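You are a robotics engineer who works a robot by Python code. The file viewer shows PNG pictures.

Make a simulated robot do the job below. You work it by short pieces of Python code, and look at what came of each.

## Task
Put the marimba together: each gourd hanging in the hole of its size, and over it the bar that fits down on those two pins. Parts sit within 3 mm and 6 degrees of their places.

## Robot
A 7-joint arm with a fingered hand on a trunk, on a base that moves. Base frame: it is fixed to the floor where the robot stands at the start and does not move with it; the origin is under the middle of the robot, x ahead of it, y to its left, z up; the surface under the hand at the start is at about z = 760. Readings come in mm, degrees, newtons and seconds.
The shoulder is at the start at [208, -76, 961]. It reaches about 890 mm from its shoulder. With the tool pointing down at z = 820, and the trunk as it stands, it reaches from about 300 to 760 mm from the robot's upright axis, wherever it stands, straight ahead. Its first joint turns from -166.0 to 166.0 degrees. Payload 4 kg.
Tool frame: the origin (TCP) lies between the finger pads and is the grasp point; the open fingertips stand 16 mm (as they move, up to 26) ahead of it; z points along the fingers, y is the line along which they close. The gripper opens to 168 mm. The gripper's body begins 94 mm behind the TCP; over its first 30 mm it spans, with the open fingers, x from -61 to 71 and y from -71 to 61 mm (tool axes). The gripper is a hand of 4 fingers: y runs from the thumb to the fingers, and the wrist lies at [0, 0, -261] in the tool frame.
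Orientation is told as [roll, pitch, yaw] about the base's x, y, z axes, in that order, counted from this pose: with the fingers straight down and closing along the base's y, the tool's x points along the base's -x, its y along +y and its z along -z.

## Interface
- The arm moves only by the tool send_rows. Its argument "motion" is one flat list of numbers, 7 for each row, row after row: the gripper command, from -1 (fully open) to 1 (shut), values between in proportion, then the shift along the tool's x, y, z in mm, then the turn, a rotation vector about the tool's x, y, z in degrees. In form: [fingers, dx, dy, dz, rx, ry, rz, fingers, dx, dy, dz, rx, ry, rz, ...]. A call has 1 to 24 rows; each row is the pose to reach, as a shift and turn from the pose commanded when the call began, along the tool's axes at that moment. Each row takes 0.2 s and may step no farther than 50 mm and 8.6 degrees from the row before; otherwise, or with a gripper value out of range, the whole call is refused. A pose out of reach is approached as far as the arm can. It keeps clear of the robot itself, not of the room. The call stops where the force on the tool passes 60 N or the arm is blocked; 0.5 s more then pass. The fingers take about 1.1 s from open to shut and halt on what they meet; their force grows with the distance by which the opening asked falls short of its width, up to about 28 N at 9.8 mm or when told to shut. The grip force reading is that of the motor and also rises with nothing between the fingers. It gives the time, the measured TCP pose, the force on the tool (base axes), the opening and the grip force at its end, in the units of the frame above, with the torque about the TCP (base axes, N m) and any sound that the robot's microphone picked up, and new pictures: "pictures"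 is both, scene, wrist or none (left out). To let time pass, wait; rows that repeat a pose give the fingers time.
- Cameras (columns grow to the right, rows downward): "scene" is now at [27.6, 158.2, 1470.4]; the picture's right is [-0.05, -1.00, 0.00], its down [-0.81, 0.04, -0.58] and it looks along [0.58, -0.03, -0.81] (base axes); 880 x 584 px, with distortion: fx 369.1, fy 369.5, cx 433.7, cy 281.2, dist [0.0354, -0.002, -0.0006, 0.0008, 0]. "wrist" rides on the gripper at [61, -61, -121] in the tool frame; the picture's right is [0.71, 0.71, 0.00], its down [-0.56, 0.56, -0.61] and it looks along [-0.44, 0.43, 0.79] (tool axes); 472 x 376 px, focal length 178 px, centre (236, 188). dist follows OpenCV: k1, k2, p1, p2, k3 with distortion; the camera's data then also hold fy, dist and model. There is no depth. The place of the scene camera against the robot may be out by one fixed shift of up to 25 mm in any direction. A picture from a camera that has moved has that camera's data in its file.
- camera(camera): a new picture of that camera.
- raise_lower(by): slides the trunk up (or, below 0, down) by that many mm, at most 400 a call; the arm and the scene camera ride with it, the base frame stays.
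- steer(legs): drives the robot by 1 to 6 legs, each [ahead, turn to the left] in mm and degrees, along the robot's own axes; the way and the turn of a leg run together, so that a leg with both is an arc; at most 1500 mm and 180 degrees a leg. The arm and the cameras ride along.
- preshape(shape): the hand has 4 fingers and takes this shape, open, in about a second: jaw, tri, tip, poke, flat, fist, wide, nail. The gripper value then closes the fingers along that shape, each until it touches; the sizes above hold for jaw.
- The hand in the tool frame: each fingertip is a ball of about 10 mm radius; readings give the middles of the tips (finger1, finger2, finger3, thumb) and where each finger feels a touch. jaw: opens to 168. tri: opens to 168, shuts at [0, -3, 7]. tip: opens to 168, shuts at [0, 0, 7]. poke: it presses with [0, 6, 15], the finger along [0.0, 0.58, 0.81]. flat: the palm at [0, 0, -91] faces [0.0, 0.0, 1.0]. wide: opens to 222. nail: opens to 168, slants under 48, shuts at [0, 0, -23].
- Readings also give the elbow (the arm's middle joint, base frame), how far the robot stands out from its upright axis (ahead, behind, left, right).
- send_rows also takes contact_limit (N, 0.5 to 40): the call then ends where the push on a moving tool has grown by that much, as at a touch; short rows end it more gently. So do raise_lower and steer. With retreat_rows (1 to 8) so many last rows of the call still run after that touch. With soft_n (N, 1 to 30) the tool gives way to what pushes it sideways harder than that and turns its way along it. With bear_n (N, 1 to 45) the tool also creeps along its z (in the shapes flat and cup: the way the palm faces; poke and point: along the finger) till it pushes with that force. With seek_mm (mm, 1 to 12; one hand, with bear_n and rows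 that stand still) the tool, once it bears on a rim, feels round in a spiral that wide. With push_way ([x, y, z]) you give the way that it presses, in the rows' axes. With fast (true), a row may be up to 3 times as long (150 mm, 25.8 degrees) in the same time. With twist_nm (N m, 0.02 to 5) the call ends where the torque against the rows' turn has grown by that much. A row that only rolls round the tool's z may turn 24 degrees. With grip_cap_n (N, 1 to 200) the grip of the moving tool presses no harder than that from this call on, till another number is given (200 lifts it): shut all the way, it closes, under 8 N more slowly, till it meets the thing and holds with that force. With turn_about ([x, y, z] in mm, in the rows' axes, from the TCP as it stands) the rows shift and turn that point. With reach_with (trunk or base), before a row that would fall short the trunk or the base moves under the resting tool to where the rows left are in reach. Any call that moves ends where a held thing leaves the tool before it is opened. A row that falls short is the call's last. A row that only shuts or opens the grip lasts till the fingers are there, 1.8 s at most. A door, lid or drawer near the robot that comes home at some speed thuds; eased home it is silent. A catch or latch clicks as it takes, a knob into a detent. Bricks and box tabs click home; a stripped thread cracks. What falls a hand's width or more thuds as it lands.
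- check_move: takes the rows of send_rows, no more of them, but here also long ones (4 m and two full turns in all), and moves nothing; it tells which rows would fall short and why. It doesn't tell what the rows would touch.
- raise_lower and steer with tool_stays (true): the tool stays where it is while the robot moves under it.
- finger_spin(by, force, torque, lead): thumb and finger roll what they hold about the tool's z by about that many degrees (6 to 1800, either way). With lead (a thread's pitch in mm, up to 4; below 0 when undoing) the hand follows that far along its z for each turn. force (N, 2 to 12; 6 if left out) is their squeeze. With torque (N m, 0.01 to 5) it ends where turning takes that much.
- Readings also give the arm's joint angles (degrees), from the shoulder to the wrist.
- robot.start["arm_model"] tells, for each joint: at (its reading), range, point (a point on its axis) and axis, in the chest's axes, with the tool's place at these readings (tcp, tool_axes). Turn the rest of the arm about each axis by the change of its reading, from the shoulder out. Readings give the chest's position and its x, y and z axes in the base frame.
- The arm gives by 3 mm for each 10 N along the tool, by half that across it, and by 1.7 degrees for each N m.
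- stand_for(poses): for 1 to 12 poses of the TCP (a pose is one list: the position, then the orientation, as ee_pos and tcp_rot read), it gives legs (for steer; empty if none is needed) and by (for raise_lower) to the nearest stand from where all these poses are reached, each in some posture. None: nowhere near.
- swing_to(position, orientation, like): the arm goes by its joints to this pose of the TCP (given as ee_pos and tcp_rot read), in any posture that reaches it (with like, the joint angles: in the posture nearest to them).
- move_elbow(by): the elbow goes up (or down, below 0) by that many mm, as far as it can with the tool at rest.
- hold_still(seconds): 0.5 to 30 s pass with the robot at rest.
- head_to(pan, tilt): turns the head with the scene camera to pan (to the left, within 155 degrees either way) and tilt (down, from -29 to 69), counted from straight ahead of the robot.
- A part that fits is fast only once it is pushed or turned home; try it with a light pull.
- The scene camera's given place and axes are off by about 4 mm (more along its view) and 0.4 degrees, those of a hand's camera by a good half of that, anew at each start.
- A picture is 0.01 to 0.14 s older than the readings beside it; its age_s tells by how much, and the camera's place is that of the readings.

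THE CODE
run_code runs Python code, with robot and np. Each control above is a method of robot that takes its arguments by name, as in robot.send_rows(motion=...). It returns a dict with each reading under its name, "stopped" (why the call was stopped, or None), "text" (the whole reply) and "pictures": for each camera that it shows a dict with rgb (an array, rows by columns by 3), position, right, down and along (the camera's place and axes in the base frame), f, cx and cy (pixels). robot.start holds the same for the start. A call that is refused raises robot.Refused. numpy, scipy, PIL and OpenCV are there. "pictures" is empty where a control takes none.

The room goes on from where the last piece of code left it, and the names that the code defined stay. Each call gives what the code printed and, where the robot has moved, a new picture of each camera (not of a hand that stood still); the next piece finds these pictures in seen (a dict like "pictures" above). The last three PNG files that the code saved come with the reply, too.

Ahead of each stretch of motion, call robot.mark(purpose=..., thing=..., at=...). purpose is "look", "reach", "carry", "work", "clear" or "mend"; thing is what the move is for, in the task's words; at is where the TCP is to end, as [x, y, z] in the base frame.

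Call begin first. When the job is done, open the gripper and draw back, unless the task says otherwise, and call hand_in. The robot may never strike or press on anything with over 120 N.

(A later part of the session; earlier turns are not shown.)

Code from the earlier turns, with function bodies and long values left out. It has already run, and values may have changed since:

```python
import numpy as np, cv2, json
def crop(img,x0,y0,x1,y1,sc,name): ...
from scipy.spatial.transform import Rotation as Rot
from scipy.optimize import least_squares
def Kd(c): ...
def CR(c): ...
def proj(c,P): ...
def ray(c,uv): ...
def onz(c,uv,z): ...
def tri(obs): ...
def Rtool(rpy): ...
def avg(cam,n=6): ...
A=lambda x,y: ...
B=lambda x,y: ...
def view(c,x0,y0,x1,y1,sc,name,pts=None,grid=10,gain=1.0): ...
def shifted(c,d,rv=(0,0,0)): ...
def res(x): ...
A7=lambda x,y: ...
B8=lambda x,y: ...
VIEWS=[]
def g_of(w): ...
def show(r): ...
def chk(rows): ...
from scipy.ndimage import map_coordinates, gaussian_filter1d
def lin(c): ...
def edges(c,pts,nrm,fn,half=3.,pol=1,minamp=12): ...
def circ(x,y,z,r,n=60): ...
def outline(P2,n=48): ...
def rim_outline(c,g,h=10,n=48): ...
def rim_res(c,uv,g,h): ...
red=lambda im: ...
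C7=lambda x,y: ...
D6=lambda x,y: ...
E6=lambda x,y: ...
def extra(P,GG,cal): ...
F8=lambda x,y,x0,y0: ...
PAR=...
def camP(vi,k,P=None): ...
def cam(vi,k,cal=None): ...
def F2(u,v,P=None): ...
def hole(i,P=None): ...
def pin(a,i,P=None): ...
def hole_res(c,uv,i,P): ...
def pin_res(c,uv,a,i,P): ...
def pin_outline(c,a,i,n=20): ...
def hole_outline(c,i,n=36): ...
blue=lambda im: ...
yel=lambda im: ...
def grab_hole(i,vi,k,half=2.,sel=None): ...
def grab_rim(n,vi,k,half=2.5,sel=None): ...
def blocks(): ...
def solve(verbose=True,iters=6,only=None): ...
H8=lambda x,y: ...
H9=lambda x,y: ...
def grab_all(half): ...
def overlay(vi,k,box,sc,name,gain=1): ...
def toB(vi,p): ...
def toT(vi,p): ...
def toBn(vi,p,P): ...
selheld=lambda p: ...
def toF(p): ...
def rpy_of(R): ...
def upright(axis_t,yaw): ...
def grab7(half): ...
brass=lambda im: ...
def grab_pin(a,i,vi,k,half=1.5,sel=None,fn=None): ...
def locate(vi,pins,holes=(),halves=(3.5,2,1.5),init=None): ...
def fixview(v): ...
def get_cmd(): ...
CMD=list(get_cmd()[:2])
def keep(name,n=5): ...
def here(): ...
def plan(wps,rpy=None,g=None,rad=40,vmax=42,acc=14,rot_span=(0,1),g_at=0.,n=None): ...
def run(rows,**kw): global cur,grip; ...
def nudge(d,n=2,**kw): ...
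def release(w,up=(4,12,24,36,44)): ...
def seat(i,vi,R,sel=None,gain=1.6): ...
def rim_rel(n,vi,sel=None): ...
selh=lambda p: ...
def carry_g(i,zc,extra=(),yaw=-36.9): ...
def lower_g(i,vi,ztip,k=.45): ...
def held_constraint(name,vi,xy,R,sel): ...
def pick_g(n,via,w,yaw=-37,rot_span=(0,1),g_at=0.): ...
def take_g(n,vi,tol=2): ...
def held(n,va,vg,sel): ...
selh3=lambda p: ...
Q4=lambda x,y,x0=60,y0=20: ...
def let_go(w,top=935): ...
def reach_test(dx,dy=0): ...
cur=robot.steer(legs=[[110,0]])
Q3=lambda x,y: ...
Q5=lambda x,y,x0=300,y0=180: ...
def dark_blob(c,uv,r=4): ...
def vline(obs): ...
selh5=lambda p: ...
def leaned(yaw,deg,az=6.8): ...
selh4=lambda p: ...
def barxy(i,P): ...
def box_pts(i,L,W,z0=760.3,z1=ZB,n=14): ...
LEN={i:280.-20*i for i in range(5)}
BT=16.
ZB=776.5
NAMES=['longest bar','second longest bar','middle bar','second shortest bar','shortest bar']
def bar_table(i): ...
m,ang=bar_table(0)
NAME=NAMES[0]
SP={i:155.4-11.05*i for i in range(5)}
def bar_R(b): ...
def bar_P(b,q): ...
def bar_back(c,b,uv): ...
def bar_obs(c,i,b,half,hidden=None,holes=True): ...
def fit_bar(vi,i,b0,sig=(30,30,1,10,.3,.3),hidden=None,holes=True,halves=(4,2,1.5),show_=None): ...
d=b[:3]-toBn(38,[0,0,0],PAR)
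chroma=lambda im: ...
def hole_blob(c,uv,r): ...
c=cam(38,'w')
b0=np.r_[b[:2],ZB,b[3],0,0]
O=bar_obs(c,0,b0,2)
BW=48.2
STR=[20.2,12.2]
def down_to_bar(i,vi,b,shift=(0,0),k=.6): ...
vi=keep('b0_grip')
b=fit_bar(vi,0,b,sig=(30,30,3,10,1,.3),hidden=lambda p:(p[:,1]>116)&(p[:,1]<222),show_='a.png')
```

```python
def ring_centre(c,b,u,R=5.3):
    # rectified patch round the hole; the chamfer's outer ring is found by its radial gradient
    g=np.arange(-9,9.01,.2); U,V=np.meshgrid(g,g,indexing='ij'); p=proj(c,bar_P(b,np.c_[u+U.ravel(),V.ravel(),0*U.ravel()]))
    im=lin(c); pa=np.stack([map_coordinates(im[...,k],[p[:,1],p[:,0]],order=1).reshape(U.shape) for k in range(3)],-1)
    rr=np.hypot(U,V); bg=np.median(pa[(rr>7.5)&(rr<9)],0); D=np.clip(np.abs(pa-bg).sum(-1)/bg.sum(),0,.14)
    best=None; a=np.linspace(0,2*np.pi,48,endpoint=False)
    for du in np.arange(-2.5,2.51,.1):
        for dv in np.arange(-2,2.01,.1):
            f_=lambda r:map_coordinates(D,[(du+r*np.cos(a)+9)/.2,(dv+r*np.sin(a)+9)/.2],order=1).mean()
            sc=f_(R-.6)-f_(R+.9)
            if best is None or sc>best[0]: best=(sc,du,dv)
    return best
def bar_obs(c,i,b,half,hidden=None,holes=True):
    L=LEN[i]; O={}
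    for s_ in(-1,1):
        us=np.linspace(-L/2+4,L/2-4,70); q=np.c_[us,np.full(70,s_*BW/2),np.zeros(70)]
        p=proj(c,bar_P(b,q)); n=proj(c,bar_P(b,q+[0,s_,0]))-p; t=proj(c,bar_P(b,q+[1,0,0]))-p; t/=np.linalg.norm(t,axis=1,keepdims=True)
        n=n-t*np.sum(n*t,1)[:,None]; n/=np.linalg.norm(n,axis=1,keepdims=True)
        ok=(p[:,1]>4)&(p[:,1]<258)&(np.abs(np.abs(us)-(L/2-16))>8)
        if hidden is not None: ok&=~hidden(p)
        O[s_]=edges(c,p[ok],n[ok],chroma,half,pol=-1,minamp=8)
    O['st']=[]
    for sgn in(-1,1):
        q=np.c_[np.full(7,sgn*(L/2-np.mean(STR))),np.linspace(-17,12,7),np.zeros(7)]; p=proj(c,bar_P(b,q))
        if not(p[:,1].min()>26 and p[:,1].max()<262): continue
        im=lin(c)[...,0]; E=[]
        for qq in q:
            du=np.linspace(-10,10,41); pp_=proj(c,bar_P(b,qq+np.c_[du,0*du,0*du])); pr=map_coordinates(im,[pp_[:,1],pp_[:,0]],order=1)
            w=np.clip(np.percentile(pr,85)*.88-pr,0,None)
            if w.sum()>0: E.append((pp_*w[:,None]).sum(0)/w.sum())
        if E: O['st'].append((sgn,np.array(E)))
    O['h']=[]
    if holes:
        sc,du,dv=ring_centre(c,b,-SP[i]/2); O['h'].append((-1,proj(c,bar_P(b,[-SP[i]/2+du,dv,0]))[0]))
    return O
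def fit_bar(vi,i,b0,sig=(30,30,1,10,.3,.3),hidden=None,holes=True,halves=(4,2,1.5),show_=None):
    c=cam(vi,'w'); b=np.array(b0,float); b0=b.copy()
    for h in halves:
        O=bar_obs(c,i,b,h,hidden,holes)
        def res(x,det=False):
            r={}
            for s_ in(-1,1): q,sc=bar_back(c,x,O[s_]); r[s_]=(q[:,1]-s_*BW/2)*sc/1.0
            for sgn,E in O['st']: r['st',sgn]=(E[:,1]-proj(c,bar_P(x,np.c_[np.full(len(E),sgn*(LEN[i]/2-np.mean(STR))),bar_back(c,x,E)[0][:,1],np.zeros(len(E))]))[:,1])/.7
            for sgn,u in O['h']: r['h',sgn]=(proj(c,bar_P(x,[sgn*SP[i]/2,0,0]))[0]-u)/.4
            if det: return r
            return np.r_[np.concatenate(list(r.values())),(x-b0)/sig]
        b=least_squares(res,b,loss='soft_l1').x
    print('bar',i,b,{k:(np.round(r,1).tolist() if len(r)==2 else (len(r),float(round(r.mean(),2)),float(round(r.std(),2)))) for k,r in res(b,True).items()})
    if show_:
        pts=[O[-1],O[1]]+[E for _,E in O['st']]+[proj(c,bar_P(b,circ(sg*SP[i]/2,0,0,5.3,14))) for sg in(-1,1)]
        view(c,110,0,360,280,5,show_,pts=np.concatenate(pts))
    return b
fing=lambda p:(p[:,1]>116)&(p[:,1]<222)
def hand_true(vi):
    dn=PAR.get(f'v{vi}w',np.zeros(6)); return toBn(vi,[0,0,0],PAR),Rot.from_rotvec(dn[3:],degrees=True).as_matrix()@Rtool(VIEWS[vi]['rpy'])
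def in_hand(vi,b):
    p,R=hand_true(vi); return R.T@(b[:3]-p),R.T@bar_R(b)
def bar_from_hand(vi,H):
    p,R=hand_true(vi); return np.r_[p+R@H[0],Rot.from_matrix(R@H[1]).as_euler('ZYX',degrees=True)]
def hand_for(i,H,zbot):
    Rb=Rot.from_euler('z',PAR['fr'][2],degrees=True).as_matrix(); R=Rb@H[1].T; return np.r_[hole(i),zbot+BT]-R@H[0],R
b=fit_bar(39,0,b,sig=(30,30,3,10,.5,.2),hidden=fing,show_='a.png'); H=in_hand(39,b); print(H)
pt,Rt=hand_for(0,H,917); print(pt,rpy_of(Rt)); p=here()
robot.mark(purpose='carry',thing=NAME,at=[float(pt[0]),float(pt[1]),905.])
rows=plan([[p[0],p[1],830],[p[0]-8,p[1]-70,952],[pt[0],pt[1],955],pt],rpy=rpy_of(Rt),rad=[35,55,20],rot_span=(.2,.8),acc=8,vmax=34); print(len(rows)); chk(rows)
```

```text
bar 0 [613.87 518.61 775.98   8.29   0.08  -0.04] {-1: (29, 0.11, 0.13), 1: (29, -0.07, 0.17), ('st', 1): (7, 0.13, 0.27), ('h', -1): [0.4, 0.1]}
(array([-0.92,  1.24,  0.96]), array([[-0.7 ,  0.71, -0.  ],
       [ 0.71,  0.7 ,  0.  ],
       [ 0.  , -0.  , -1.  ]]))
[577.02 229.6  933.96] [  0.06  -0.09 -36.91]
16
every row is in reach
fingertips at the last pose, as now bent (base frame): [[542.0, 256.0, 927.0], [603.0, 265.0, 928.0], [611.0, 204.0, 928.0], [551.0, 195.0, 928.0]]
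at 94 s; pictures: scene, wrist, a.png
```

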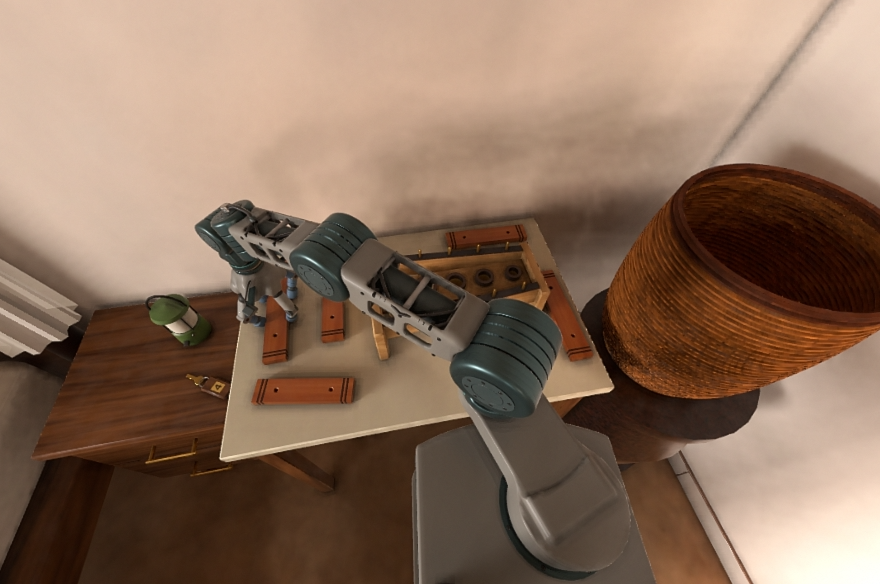

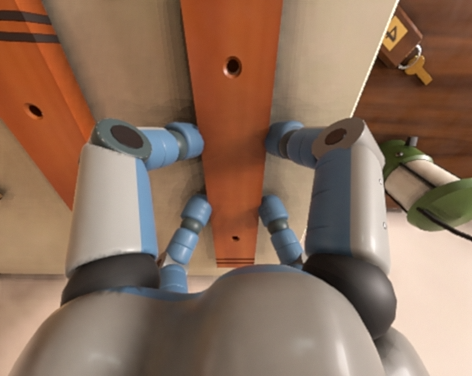

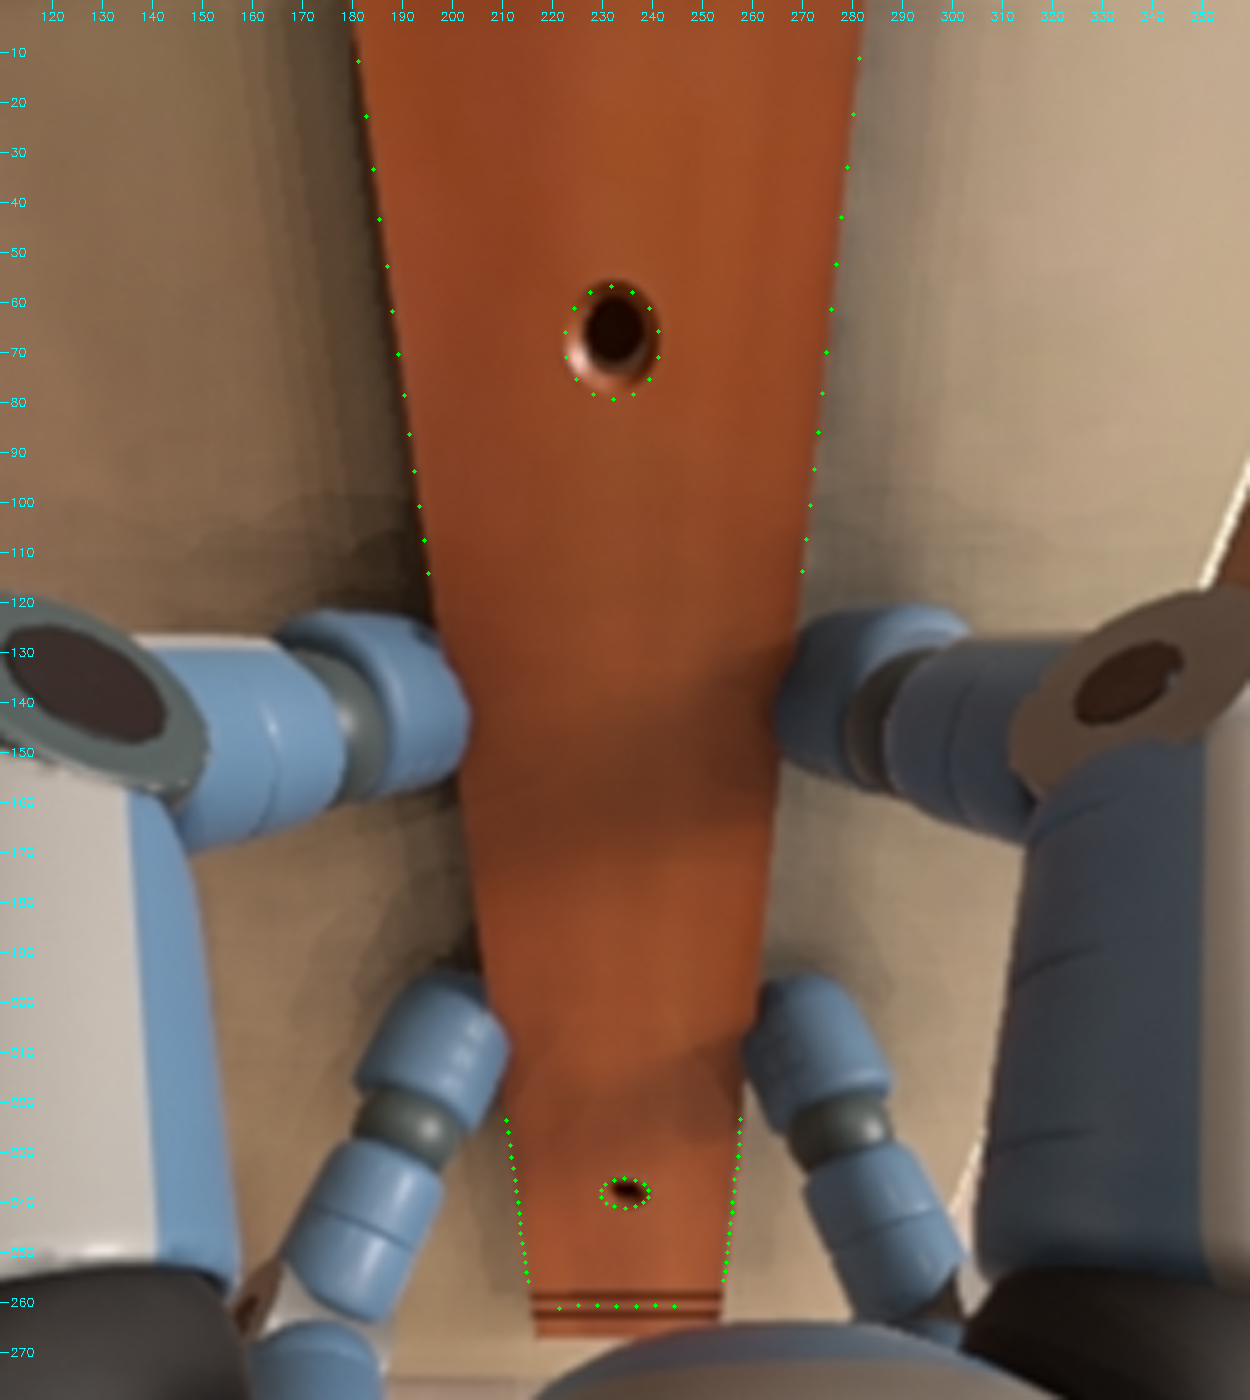

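```python
b=b.copy(); b[:3]-=bar_R(b)[:,0]*.55; H=in_hand(39,b)
pt,Rt=hand_for(0,H,917); p=here()
rows=plan([[p[0],p[1],830],[p[0]-8,p[1]-70,952],[pt[0],pt[1],955],pt+[0,0,.8]],rpy=rpy_of(Rt),rad=[35,55,20],rot_span=(.2,.8),acc=8,vmax=34)
run(rows); vi=keep('b0_near')
locate(vi,[('n',i,None) for i in (1,2)])
def report(i,vi,b):
    for a,sg in(('n',-1),('f',1)):
        q=bar_P(b,[sg*PAR['sp'][i]/2,0,-BT])[0]; print(a,'hole minus pin (u,v)',(toF(q)-toF(pin(a,i)))[0],'bottom z',round(q[2],1))
bh=bar_from_hand(vi,H); report(0,vi,bh)
b=fit_bar(vi,0,bh,sig=(1,1,1,1,.5,.2),hidden=fing,holes=False,halves=(2,1.5)); report(0,vi,b)
overlay(vi,'w',(0,0,400,280),4,'a.png'); overlay(vi,'w',(205,40,260,95),14,'b.png',gain=1.3); overlay(vi,'s',(350,220,480,360),7,'c.png')
```

```text
{'stopped': None, 'time_s': 97.4, 'ee_pos': [576.2, 229.6, 934.3], 'tcp_rot': [0.0, 0.0, -37.0], 'wrist_force': [0.3, 0.2, -0.7], 'ft_torque': [-0.02, 0.0, -0.02], 'width': 69.6, 'gripper_force': 14.9}
   fingertips: [[43.6, 0.4, 5.4], [-0.2, 44.1, 5.3], [-41.9, 0.3, 6.5], [0.2, -41.9, 5.7]]
   touch: [[38.6, -5.5, 6.1], [-5.5, 39.0, 6.2], [-37.5, 5.1, 5.4], [5.6, -37.4, 6.4]]
   joint angles: [22.1, -71.0, 21.2, 102.2, 0.1, 56.8, -4.2]
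   elbow: [406.1, 34.0, 1323.4]
   joints allow a turn about the tool's z of: [180.0, -160.0]
   trunk travel left (down, up): [-574.0, 16.0]
   robot x, y, heading: [106.6, -1.4, 0.0]
view 40 b0_near cmd [577.57 229.68 934.76] cam-based [576.08 231.47 933.46]
pose error [-0.07 -0.46  0.02 -0.02  0.   -0.01]
n hole minus pin (u,v) [-1.41  1.37] bottom z 916.7
f hole minus pin (u,v) [-1.41  1.5 ] bottom z 916.3
bar 0 [578.56 231.74 932.25   8.27   0.28  -0.17] {-1: (29, 0.24, 0.37), 1: (29, -0.24, 0.33), ('st', 1): (7, 0.23, 0.15)}
n hole minus pin (u,v) [0.22 1.72] bottom z 916.6
f hole minus pin (u,v) [0.22 1.55] bottom z 915.9
at 97 s; pictures: scene, wrist, a.png, b.png, c.png
```

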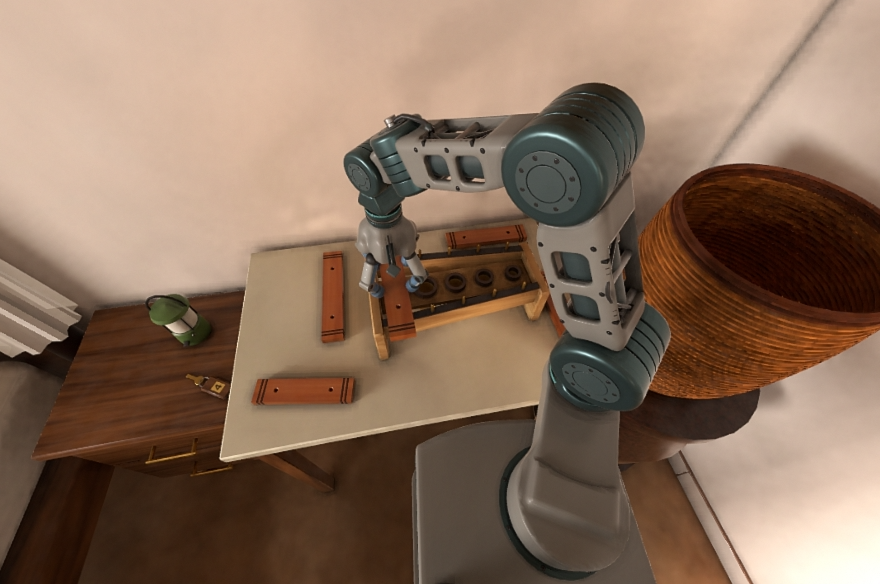

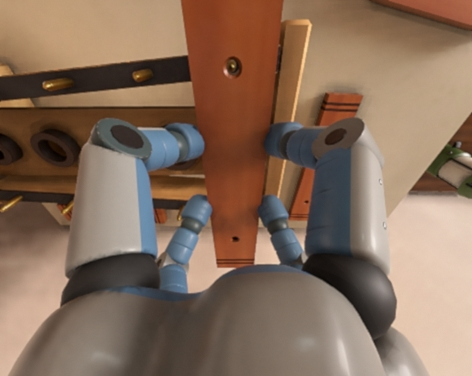

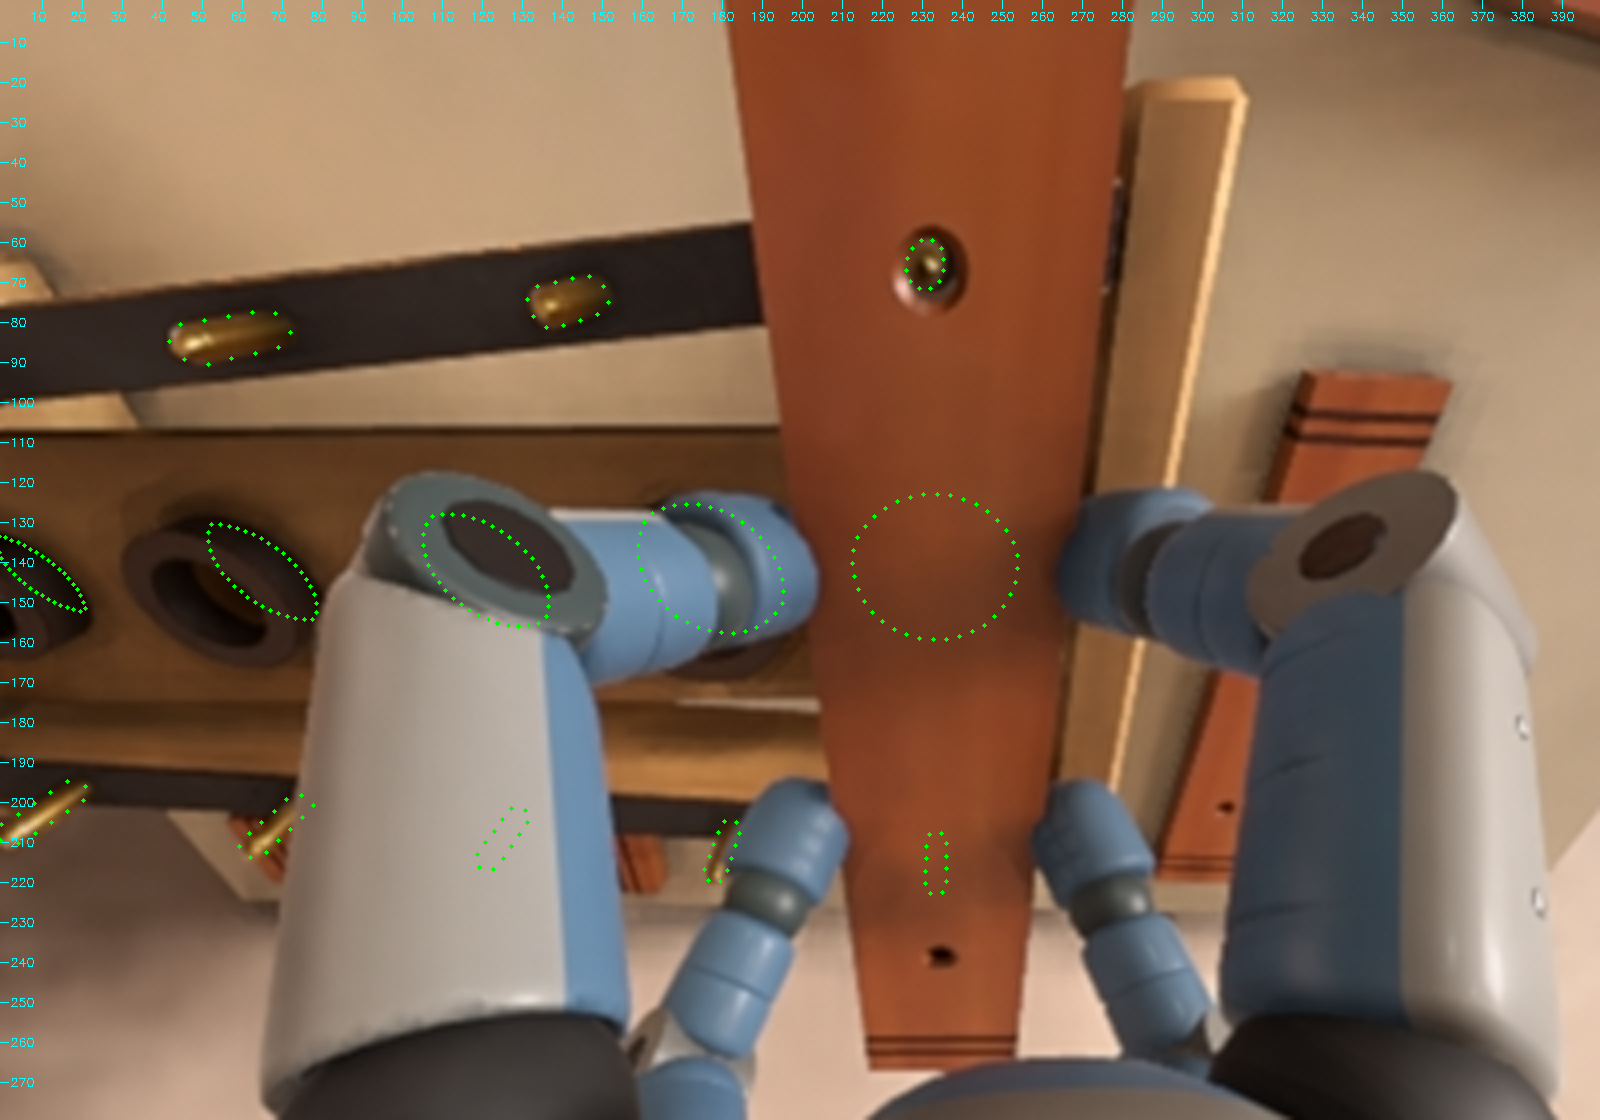

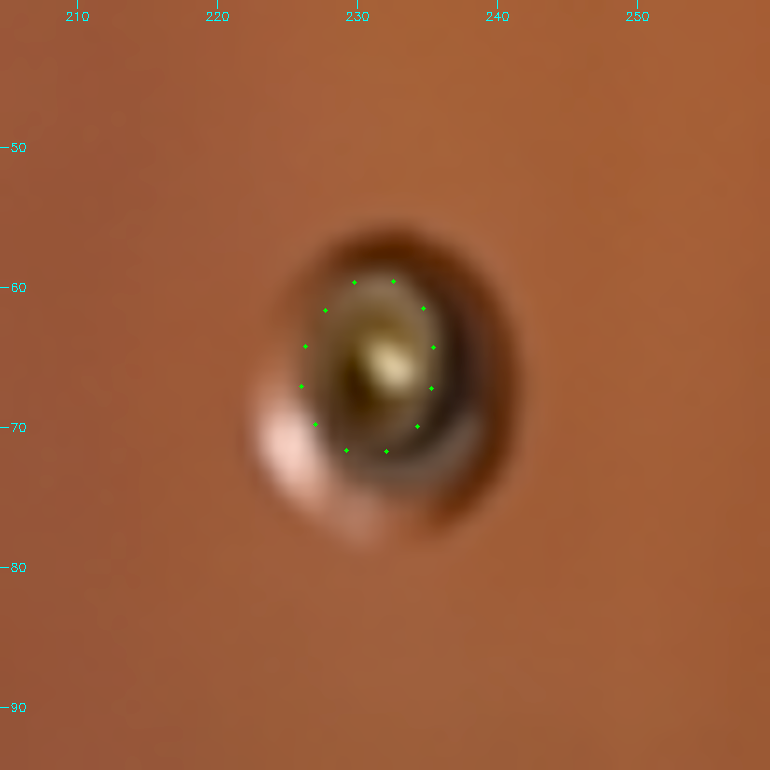

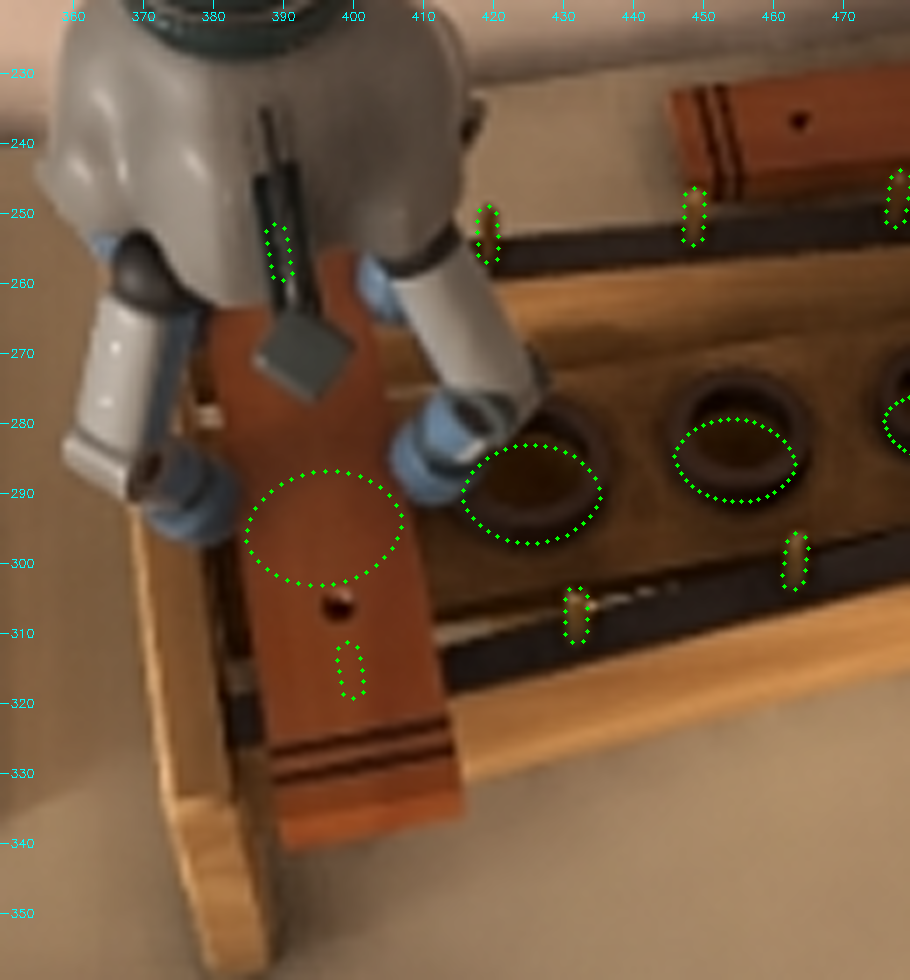

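```python
def lower_bar(i,vi,H,zbot,k=.65,lim=4):
    bh=bar_from_hand(vi,H); q=bar_P(bh,[0,0,-BT])[0]; dv=hole(i)-q[:2]
    qc=CMD[0]+CMD[1]@(H[0]+H[1]@[0,0,-BT]); dc=hole(i)-qc[:2]; d=k*dv+(1-k)*dc
    Rc=Rot.from_euler('z',k*(PAR['fr'][2]-bh[3]),degrees=True).as_matrix()@CMD[1]
    p=here(); z=p[2]+zbot-q[2]
    rows=plan([[p[0]+d[0],p[1]+d[1],p[2]-5],[p[0]+d[0],p[1]+d[1],z]],rpy=rpy_of(Rc),rot_span=(0,.25),rad=2,acc=2,vmax=4); print(d,len(rows))
    run(rows,contact_limit=lim)
lower_bar(0,40,H,886.0); vi=keep('b0_on')
locate(vi,[('n',i,None) for i in (1,2)]); report(0,vi,bar_from_hand(vi,H))
overlay(vi,'w',(0,0,400,280),4,'a.png')
```

```text
[ 1.04 -0.79] 9
{'stopped': None, 'time_s': 99.7, 'ee_pos': [578.1, 229.4, 904.4], 'tcp_rot': [0.0, 0.0, -37.0], 'wrist_force': [0.1, -0.7, -1.3], 'ft_torque': [0.02, 0.0, -0.01], 'width': 69.0, 'gripper_force': 15.4}
   fingertips: [[43.6, 0.4, 5.4], [-0.2, 44.1, 5.3], [-41.9, 0.3, 6.5], [0.2, -41.9, 5.7]]
   touch: [[39.6, -5.1, 5.9], [-5.5, 38.8, 6.3], [-37.9, 4.9, 6.0], [5.5, -38.5, 6.4]]
   joint angles: [22.3, -70.9, 24.5, 103.8, 0.1, 51.8, -4.4]
   elbow: [415.9, 44.5, 1312.8]
   joints allow a turn about the tool's z of: [180.0, -160.0]
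   trunk travel left (down, up): [-574.0, 16.0]
   robot x, y, heading: [106.6, -1.4, 0.0]
view 41 b0_on cmd [578.61 228.89 904.24] cam-based [578.71 229.84 905.11]
pose error [-0.73  1.02 -0.09  0.04  0.02 -0.02]
n hole minus pin (u,v) [0.47 1.35] bottom z 888.3
f hole minus pin (u,v) [0.47 1.15] bottom z 887.8
at 100 s; pictures: scene, wrist, a.png
```

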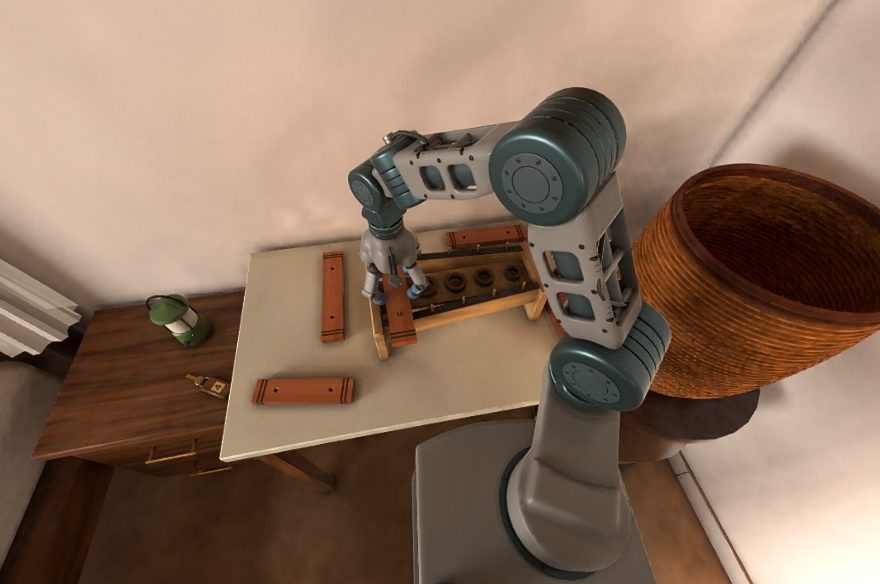

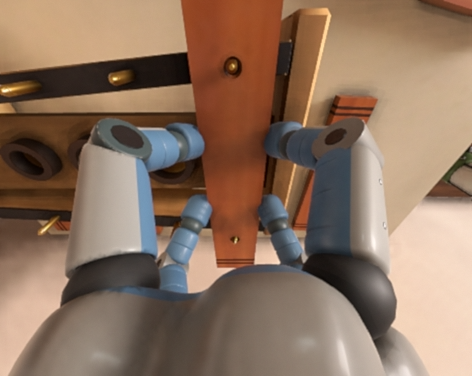

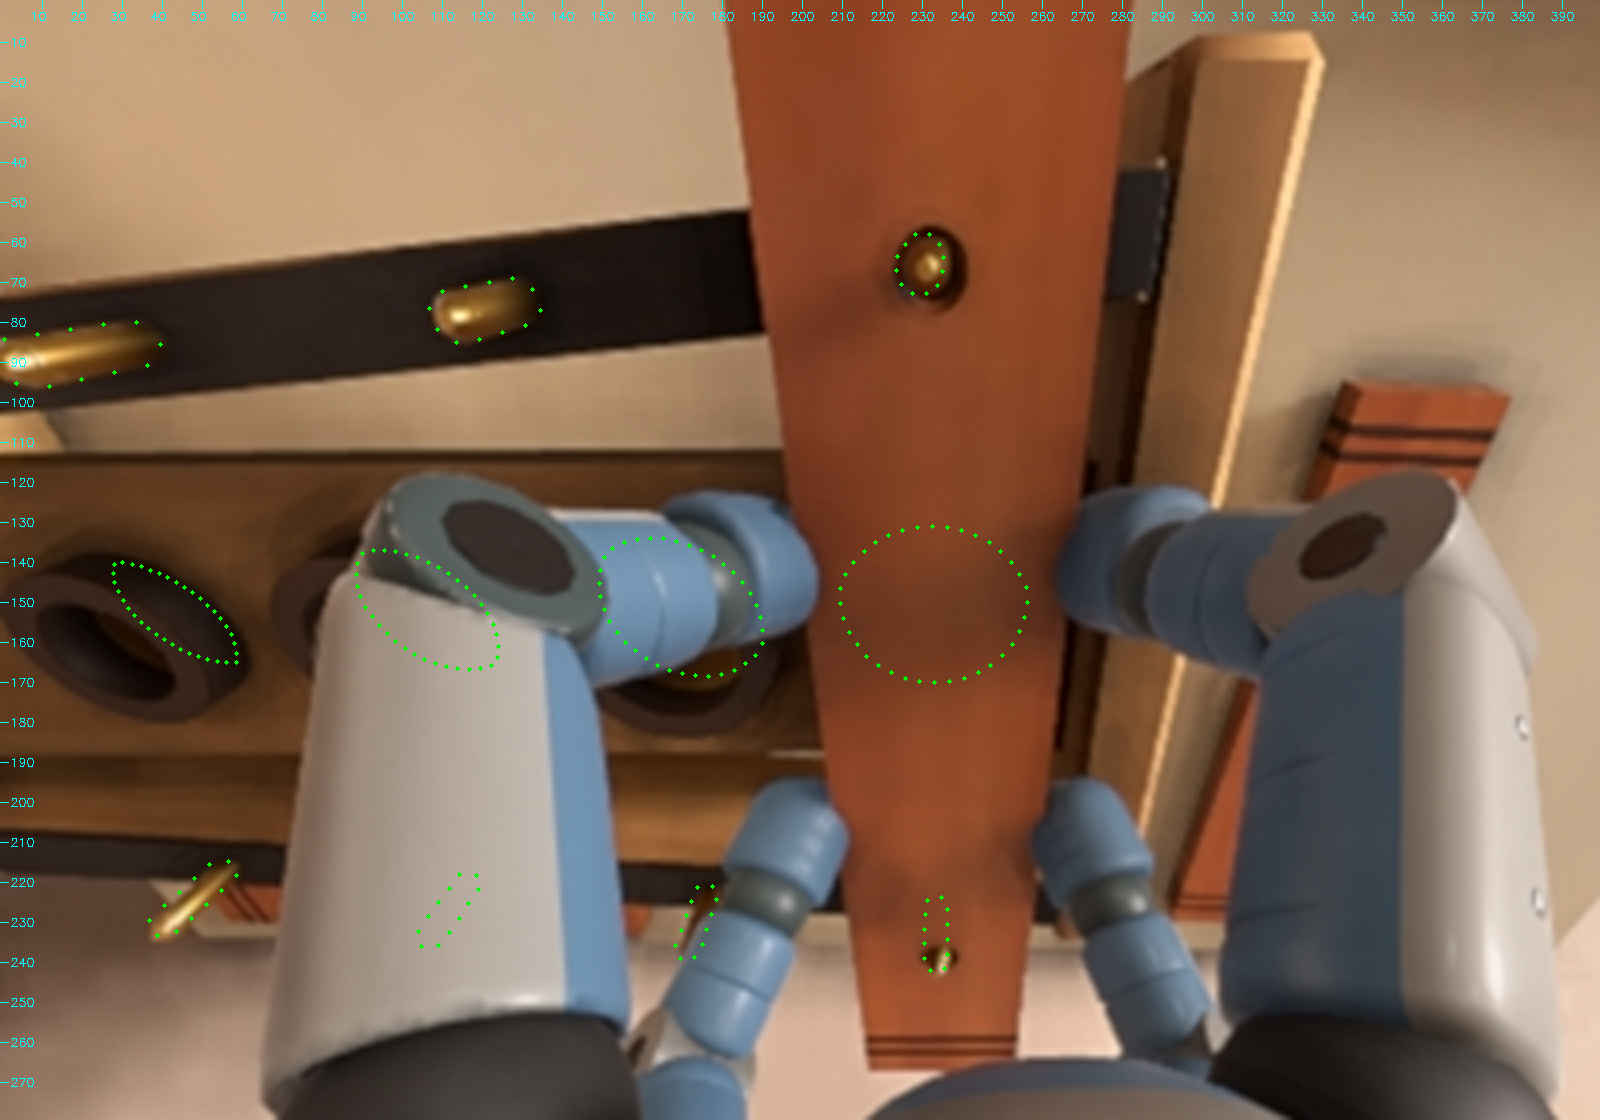

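```python
nudge([0,-.3,-4],n=2,contact_limit=3); vi=keep('b0_down'); locate(vi,[('n',i,None) for i in (1,2)]); report(0,vi,bar_from_hand(vi,H))
let_go(86,top=945); vi=keep('b0_done'); locate(vi,[('n',i,None) for i in (1,2)])
b=fit_bar(vi,0,[*hole(0),902.5,PAR['fr'][2],0,0],sig=(2,2,3,2,1,.2),hidden=fing,holes=False,halves=(3,1.5),show_='a.png'); report(0,vi,b)
```

```text
{'stopped': "stopped in row 2: the force on the tool changed by as much as was asked; the commanded pose now lies on the row's line, as far along as the tool got", 'time_s': 100.8, 'ee_pos': [578.1, 228.6, 902.9], 'tcp_rot': [0.0, 0.0, -37.0], 'wrist_force': [0.2, -0.1, -1.5], 'ft_torque': [0.0, -0.02, 0.02], 'width': 68.9, 'gripper_force': 14.5}
   fingertips: [[43.6, 0.4, 5.4], [-0.2, 44.1, 5.3], [-41.9, 0.3, 6.5], [0.2, -41.9, 5.7]]
   touch: [[39.1, -5.1, 6.6], [-4.8, 39.2, 6.1], [-38.2, 5.3, 6.0], [5.5, -38.1, 6.7]]
   joint angles: [22.3, -70.9, 24.7, 103.9, 0.1, 51.5, -4.4]
   elbow: [417.2, 42.6, 1314.5]
   joints allow a turn about the tool's z of: [180.0, -160.0]
   trunk travel left (down, up): [-575.0, 15.0]
   robot x, y, heading: [106.7, -1.4, 0.0]
   stopped in row 2: the force on the tool changed by as much as was asked; the commanded pose now lies on the row's line, as far along as the tool got
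view 42 b0_down cmd [578.21 228.79 901.8 ] cam-based [578.38 229.99 901.92]
pose error [-0.32  0.28  0.1   0.01  0.01 -0.01]
n hole minus pin (u,v) [0.5  0.67] bottom z 885.2
f hole minus pin (u,v) [0.5  0.43] bottom z 884.9
{'stopped': None, 'time_s': 103.0, 'ee_pos': [577.6, 229.3, 944.3], 'tcp_rot': [0.0, -0.1, -37.0], 'wrist_force': [1.1, 0.3, -0.4], 'ft_torque': [0.02, 0.0, -0.02], 'width': 87.3, 'gripper_force': 0.0}
   fingertips: [[53.3, -0.4, 7.8], [-0.5, 52.9, 7.6], [-53.0, -0.5, 6.8], [-0.3, -53.2, 5.7]]
   joint angles: [21.3, -69.9, 19.6, 101.9, 0.1, 58.5, -4.4]
   elbow: [402.5, 32.2, 1326.5]
   joints allow a turn about the tool's z of: [180.0, -160.0]
   trunk travel left (down, up): [-575.0, 15.0]
   robot x, y, heading: [106.6, -1.4, 0.0]
view 43 b0_done cmd [578.21 228.79 945.  ] cam-based [575.49 230.54 945.16]
pose error [ 0.99 -0.49  0.13 -0.02 -0.04  0.02]
bar 0 [578.62 230.73 901.24   8.21   0.07  -0.  ] {-1: (24, 0.04, 0.31), 1: (24, -0.04, 0.23), ('st', 1): (7, 0.01, 0.05)}
n hole minus pin (u,v) [0.19 0.83] bottom z 885.3
f hole minus pin (u,v) [0.19 0.52] bottom z 885.1
at 103 s; pictures: scene, wrist, a.png
```

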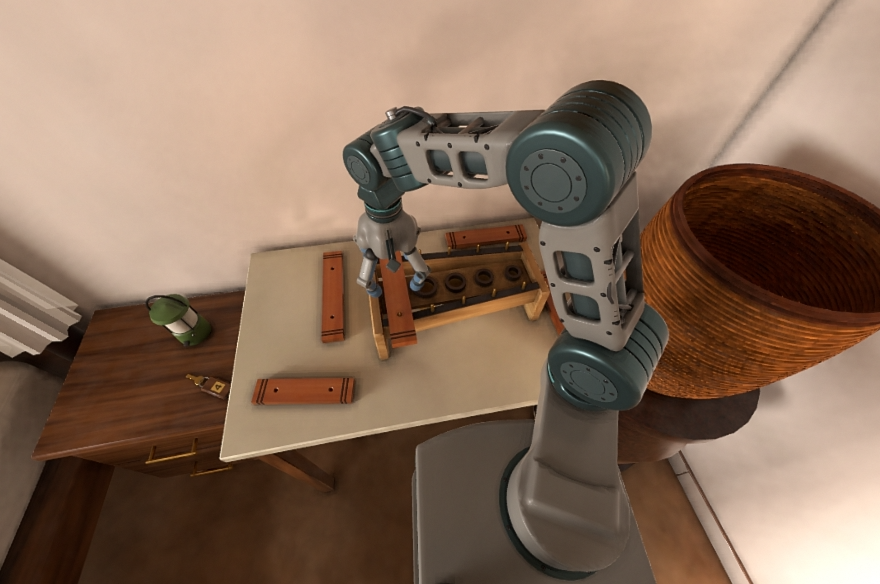

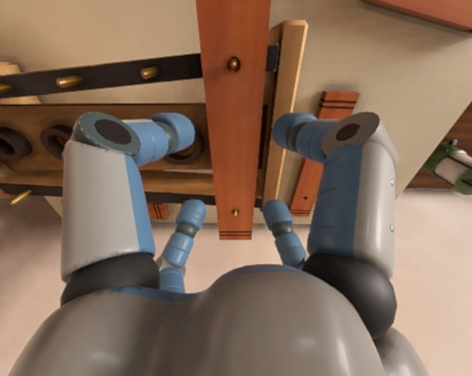

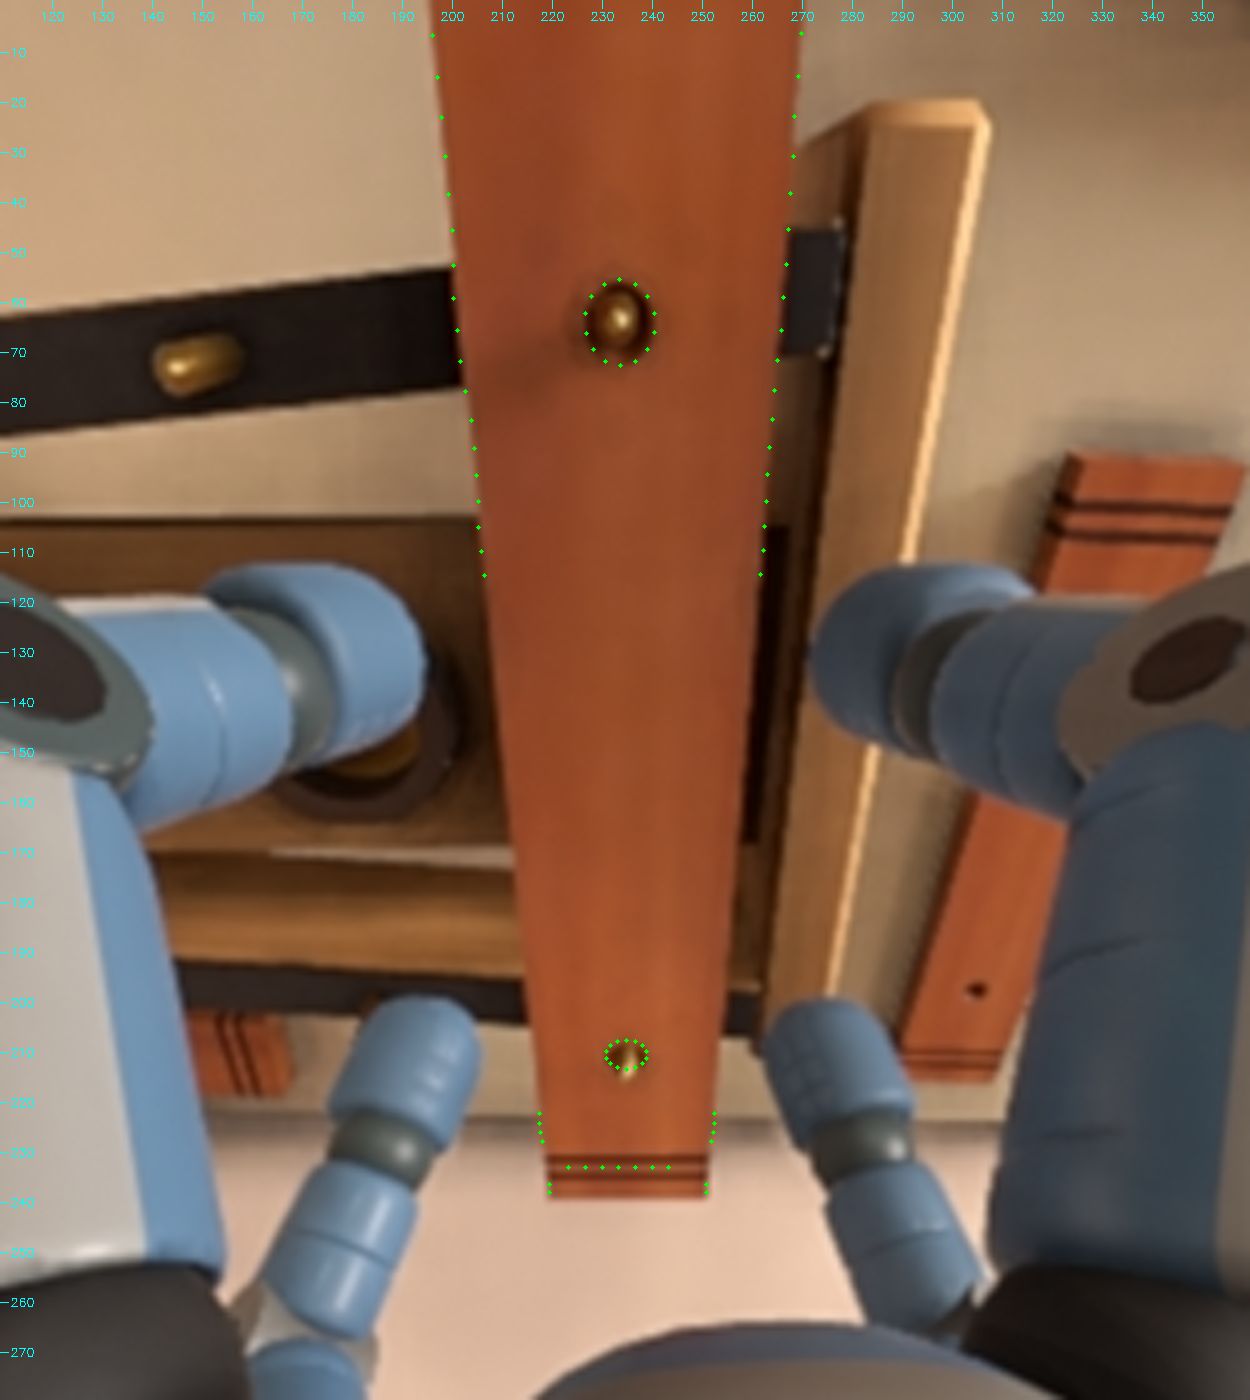

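```python
m,ang=bar_table(4); NAME=NAMES[4]
robot.mark(purpose='reach',thing=NAME,at=[float(m[0]),float(m[1]),778.])
rows=plan([[470,355,948],[m[0],m[1],885],[m[0],m[1],815]],rpy=[0,0,ang-45],g=g_of(96),rad=50,acc=11,vmax=36,rot_span=(0,.9)); print(len(rows)); chk(rows)
run(rows); vi=keep('b4_hi')
b=fit_bar(vi,4,[*m,ZB,ang,0,0],show_='a.png'); print(b[:3]-toBn(vi,[0,0,0],PAR))
```

```text
13
every row is in reach
fingertips at the last pose, as now bent (base frame): [[368.0, 390.0, 809.0], [371.0, 465.0, 809.0], [446.0, 461.0, 809.0], [442.0, 387.0, 810.0]]
{'stopped': None, 'time_s': 106.1, 'ee_pos': [406.3, 424.4, 814.6], 'tcp_rot': [0.1, -0.1, 42.5], 'wrist_force': [-0.2, -0.5, -0.5], 'ft_torque': [-0.01, -0.01, -0.01], 'width': 95.4, 'gripper_force': 0.0}
   fingertips: [[57.2, 0.3, 7.5], [-0.1, 56.9, 7.1], [-57.4, 0.8, 6.9], [0.3, -58.0, 6.0]]
   joint angles: [-1.0, -79.1, 42.4, 94.0, -0.2, 43.5, -52.1]
   elbow: [368.9, 204.5, 1255.6]
   joints allow a turn about the tool's z of: [220.0, -120.0]
   trunk travel left (down, up): [-575.0, 15.0]
   robot x, y, heading: [106.6, -1.4, 0.0]
view 44 b4_hi cmd [406.43 425.54 815.  ] cam-based [406.18 425.9  813.87]
bar 4 [406.65 427.11 776.84  87.32  -0.15   0.  ] {-1: (58, 0.05, 0.14), 1: (58, -0.06, 0.1), ('st', -1): (7, -0.01, 0.07), ('st', 1): (7, 0.24, 0.12), ('h', -1): [-0.3, 0.3]}
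[  0.47   1.21 -37.03]
at 106 s; pictures: scene, wrist, a.png
```

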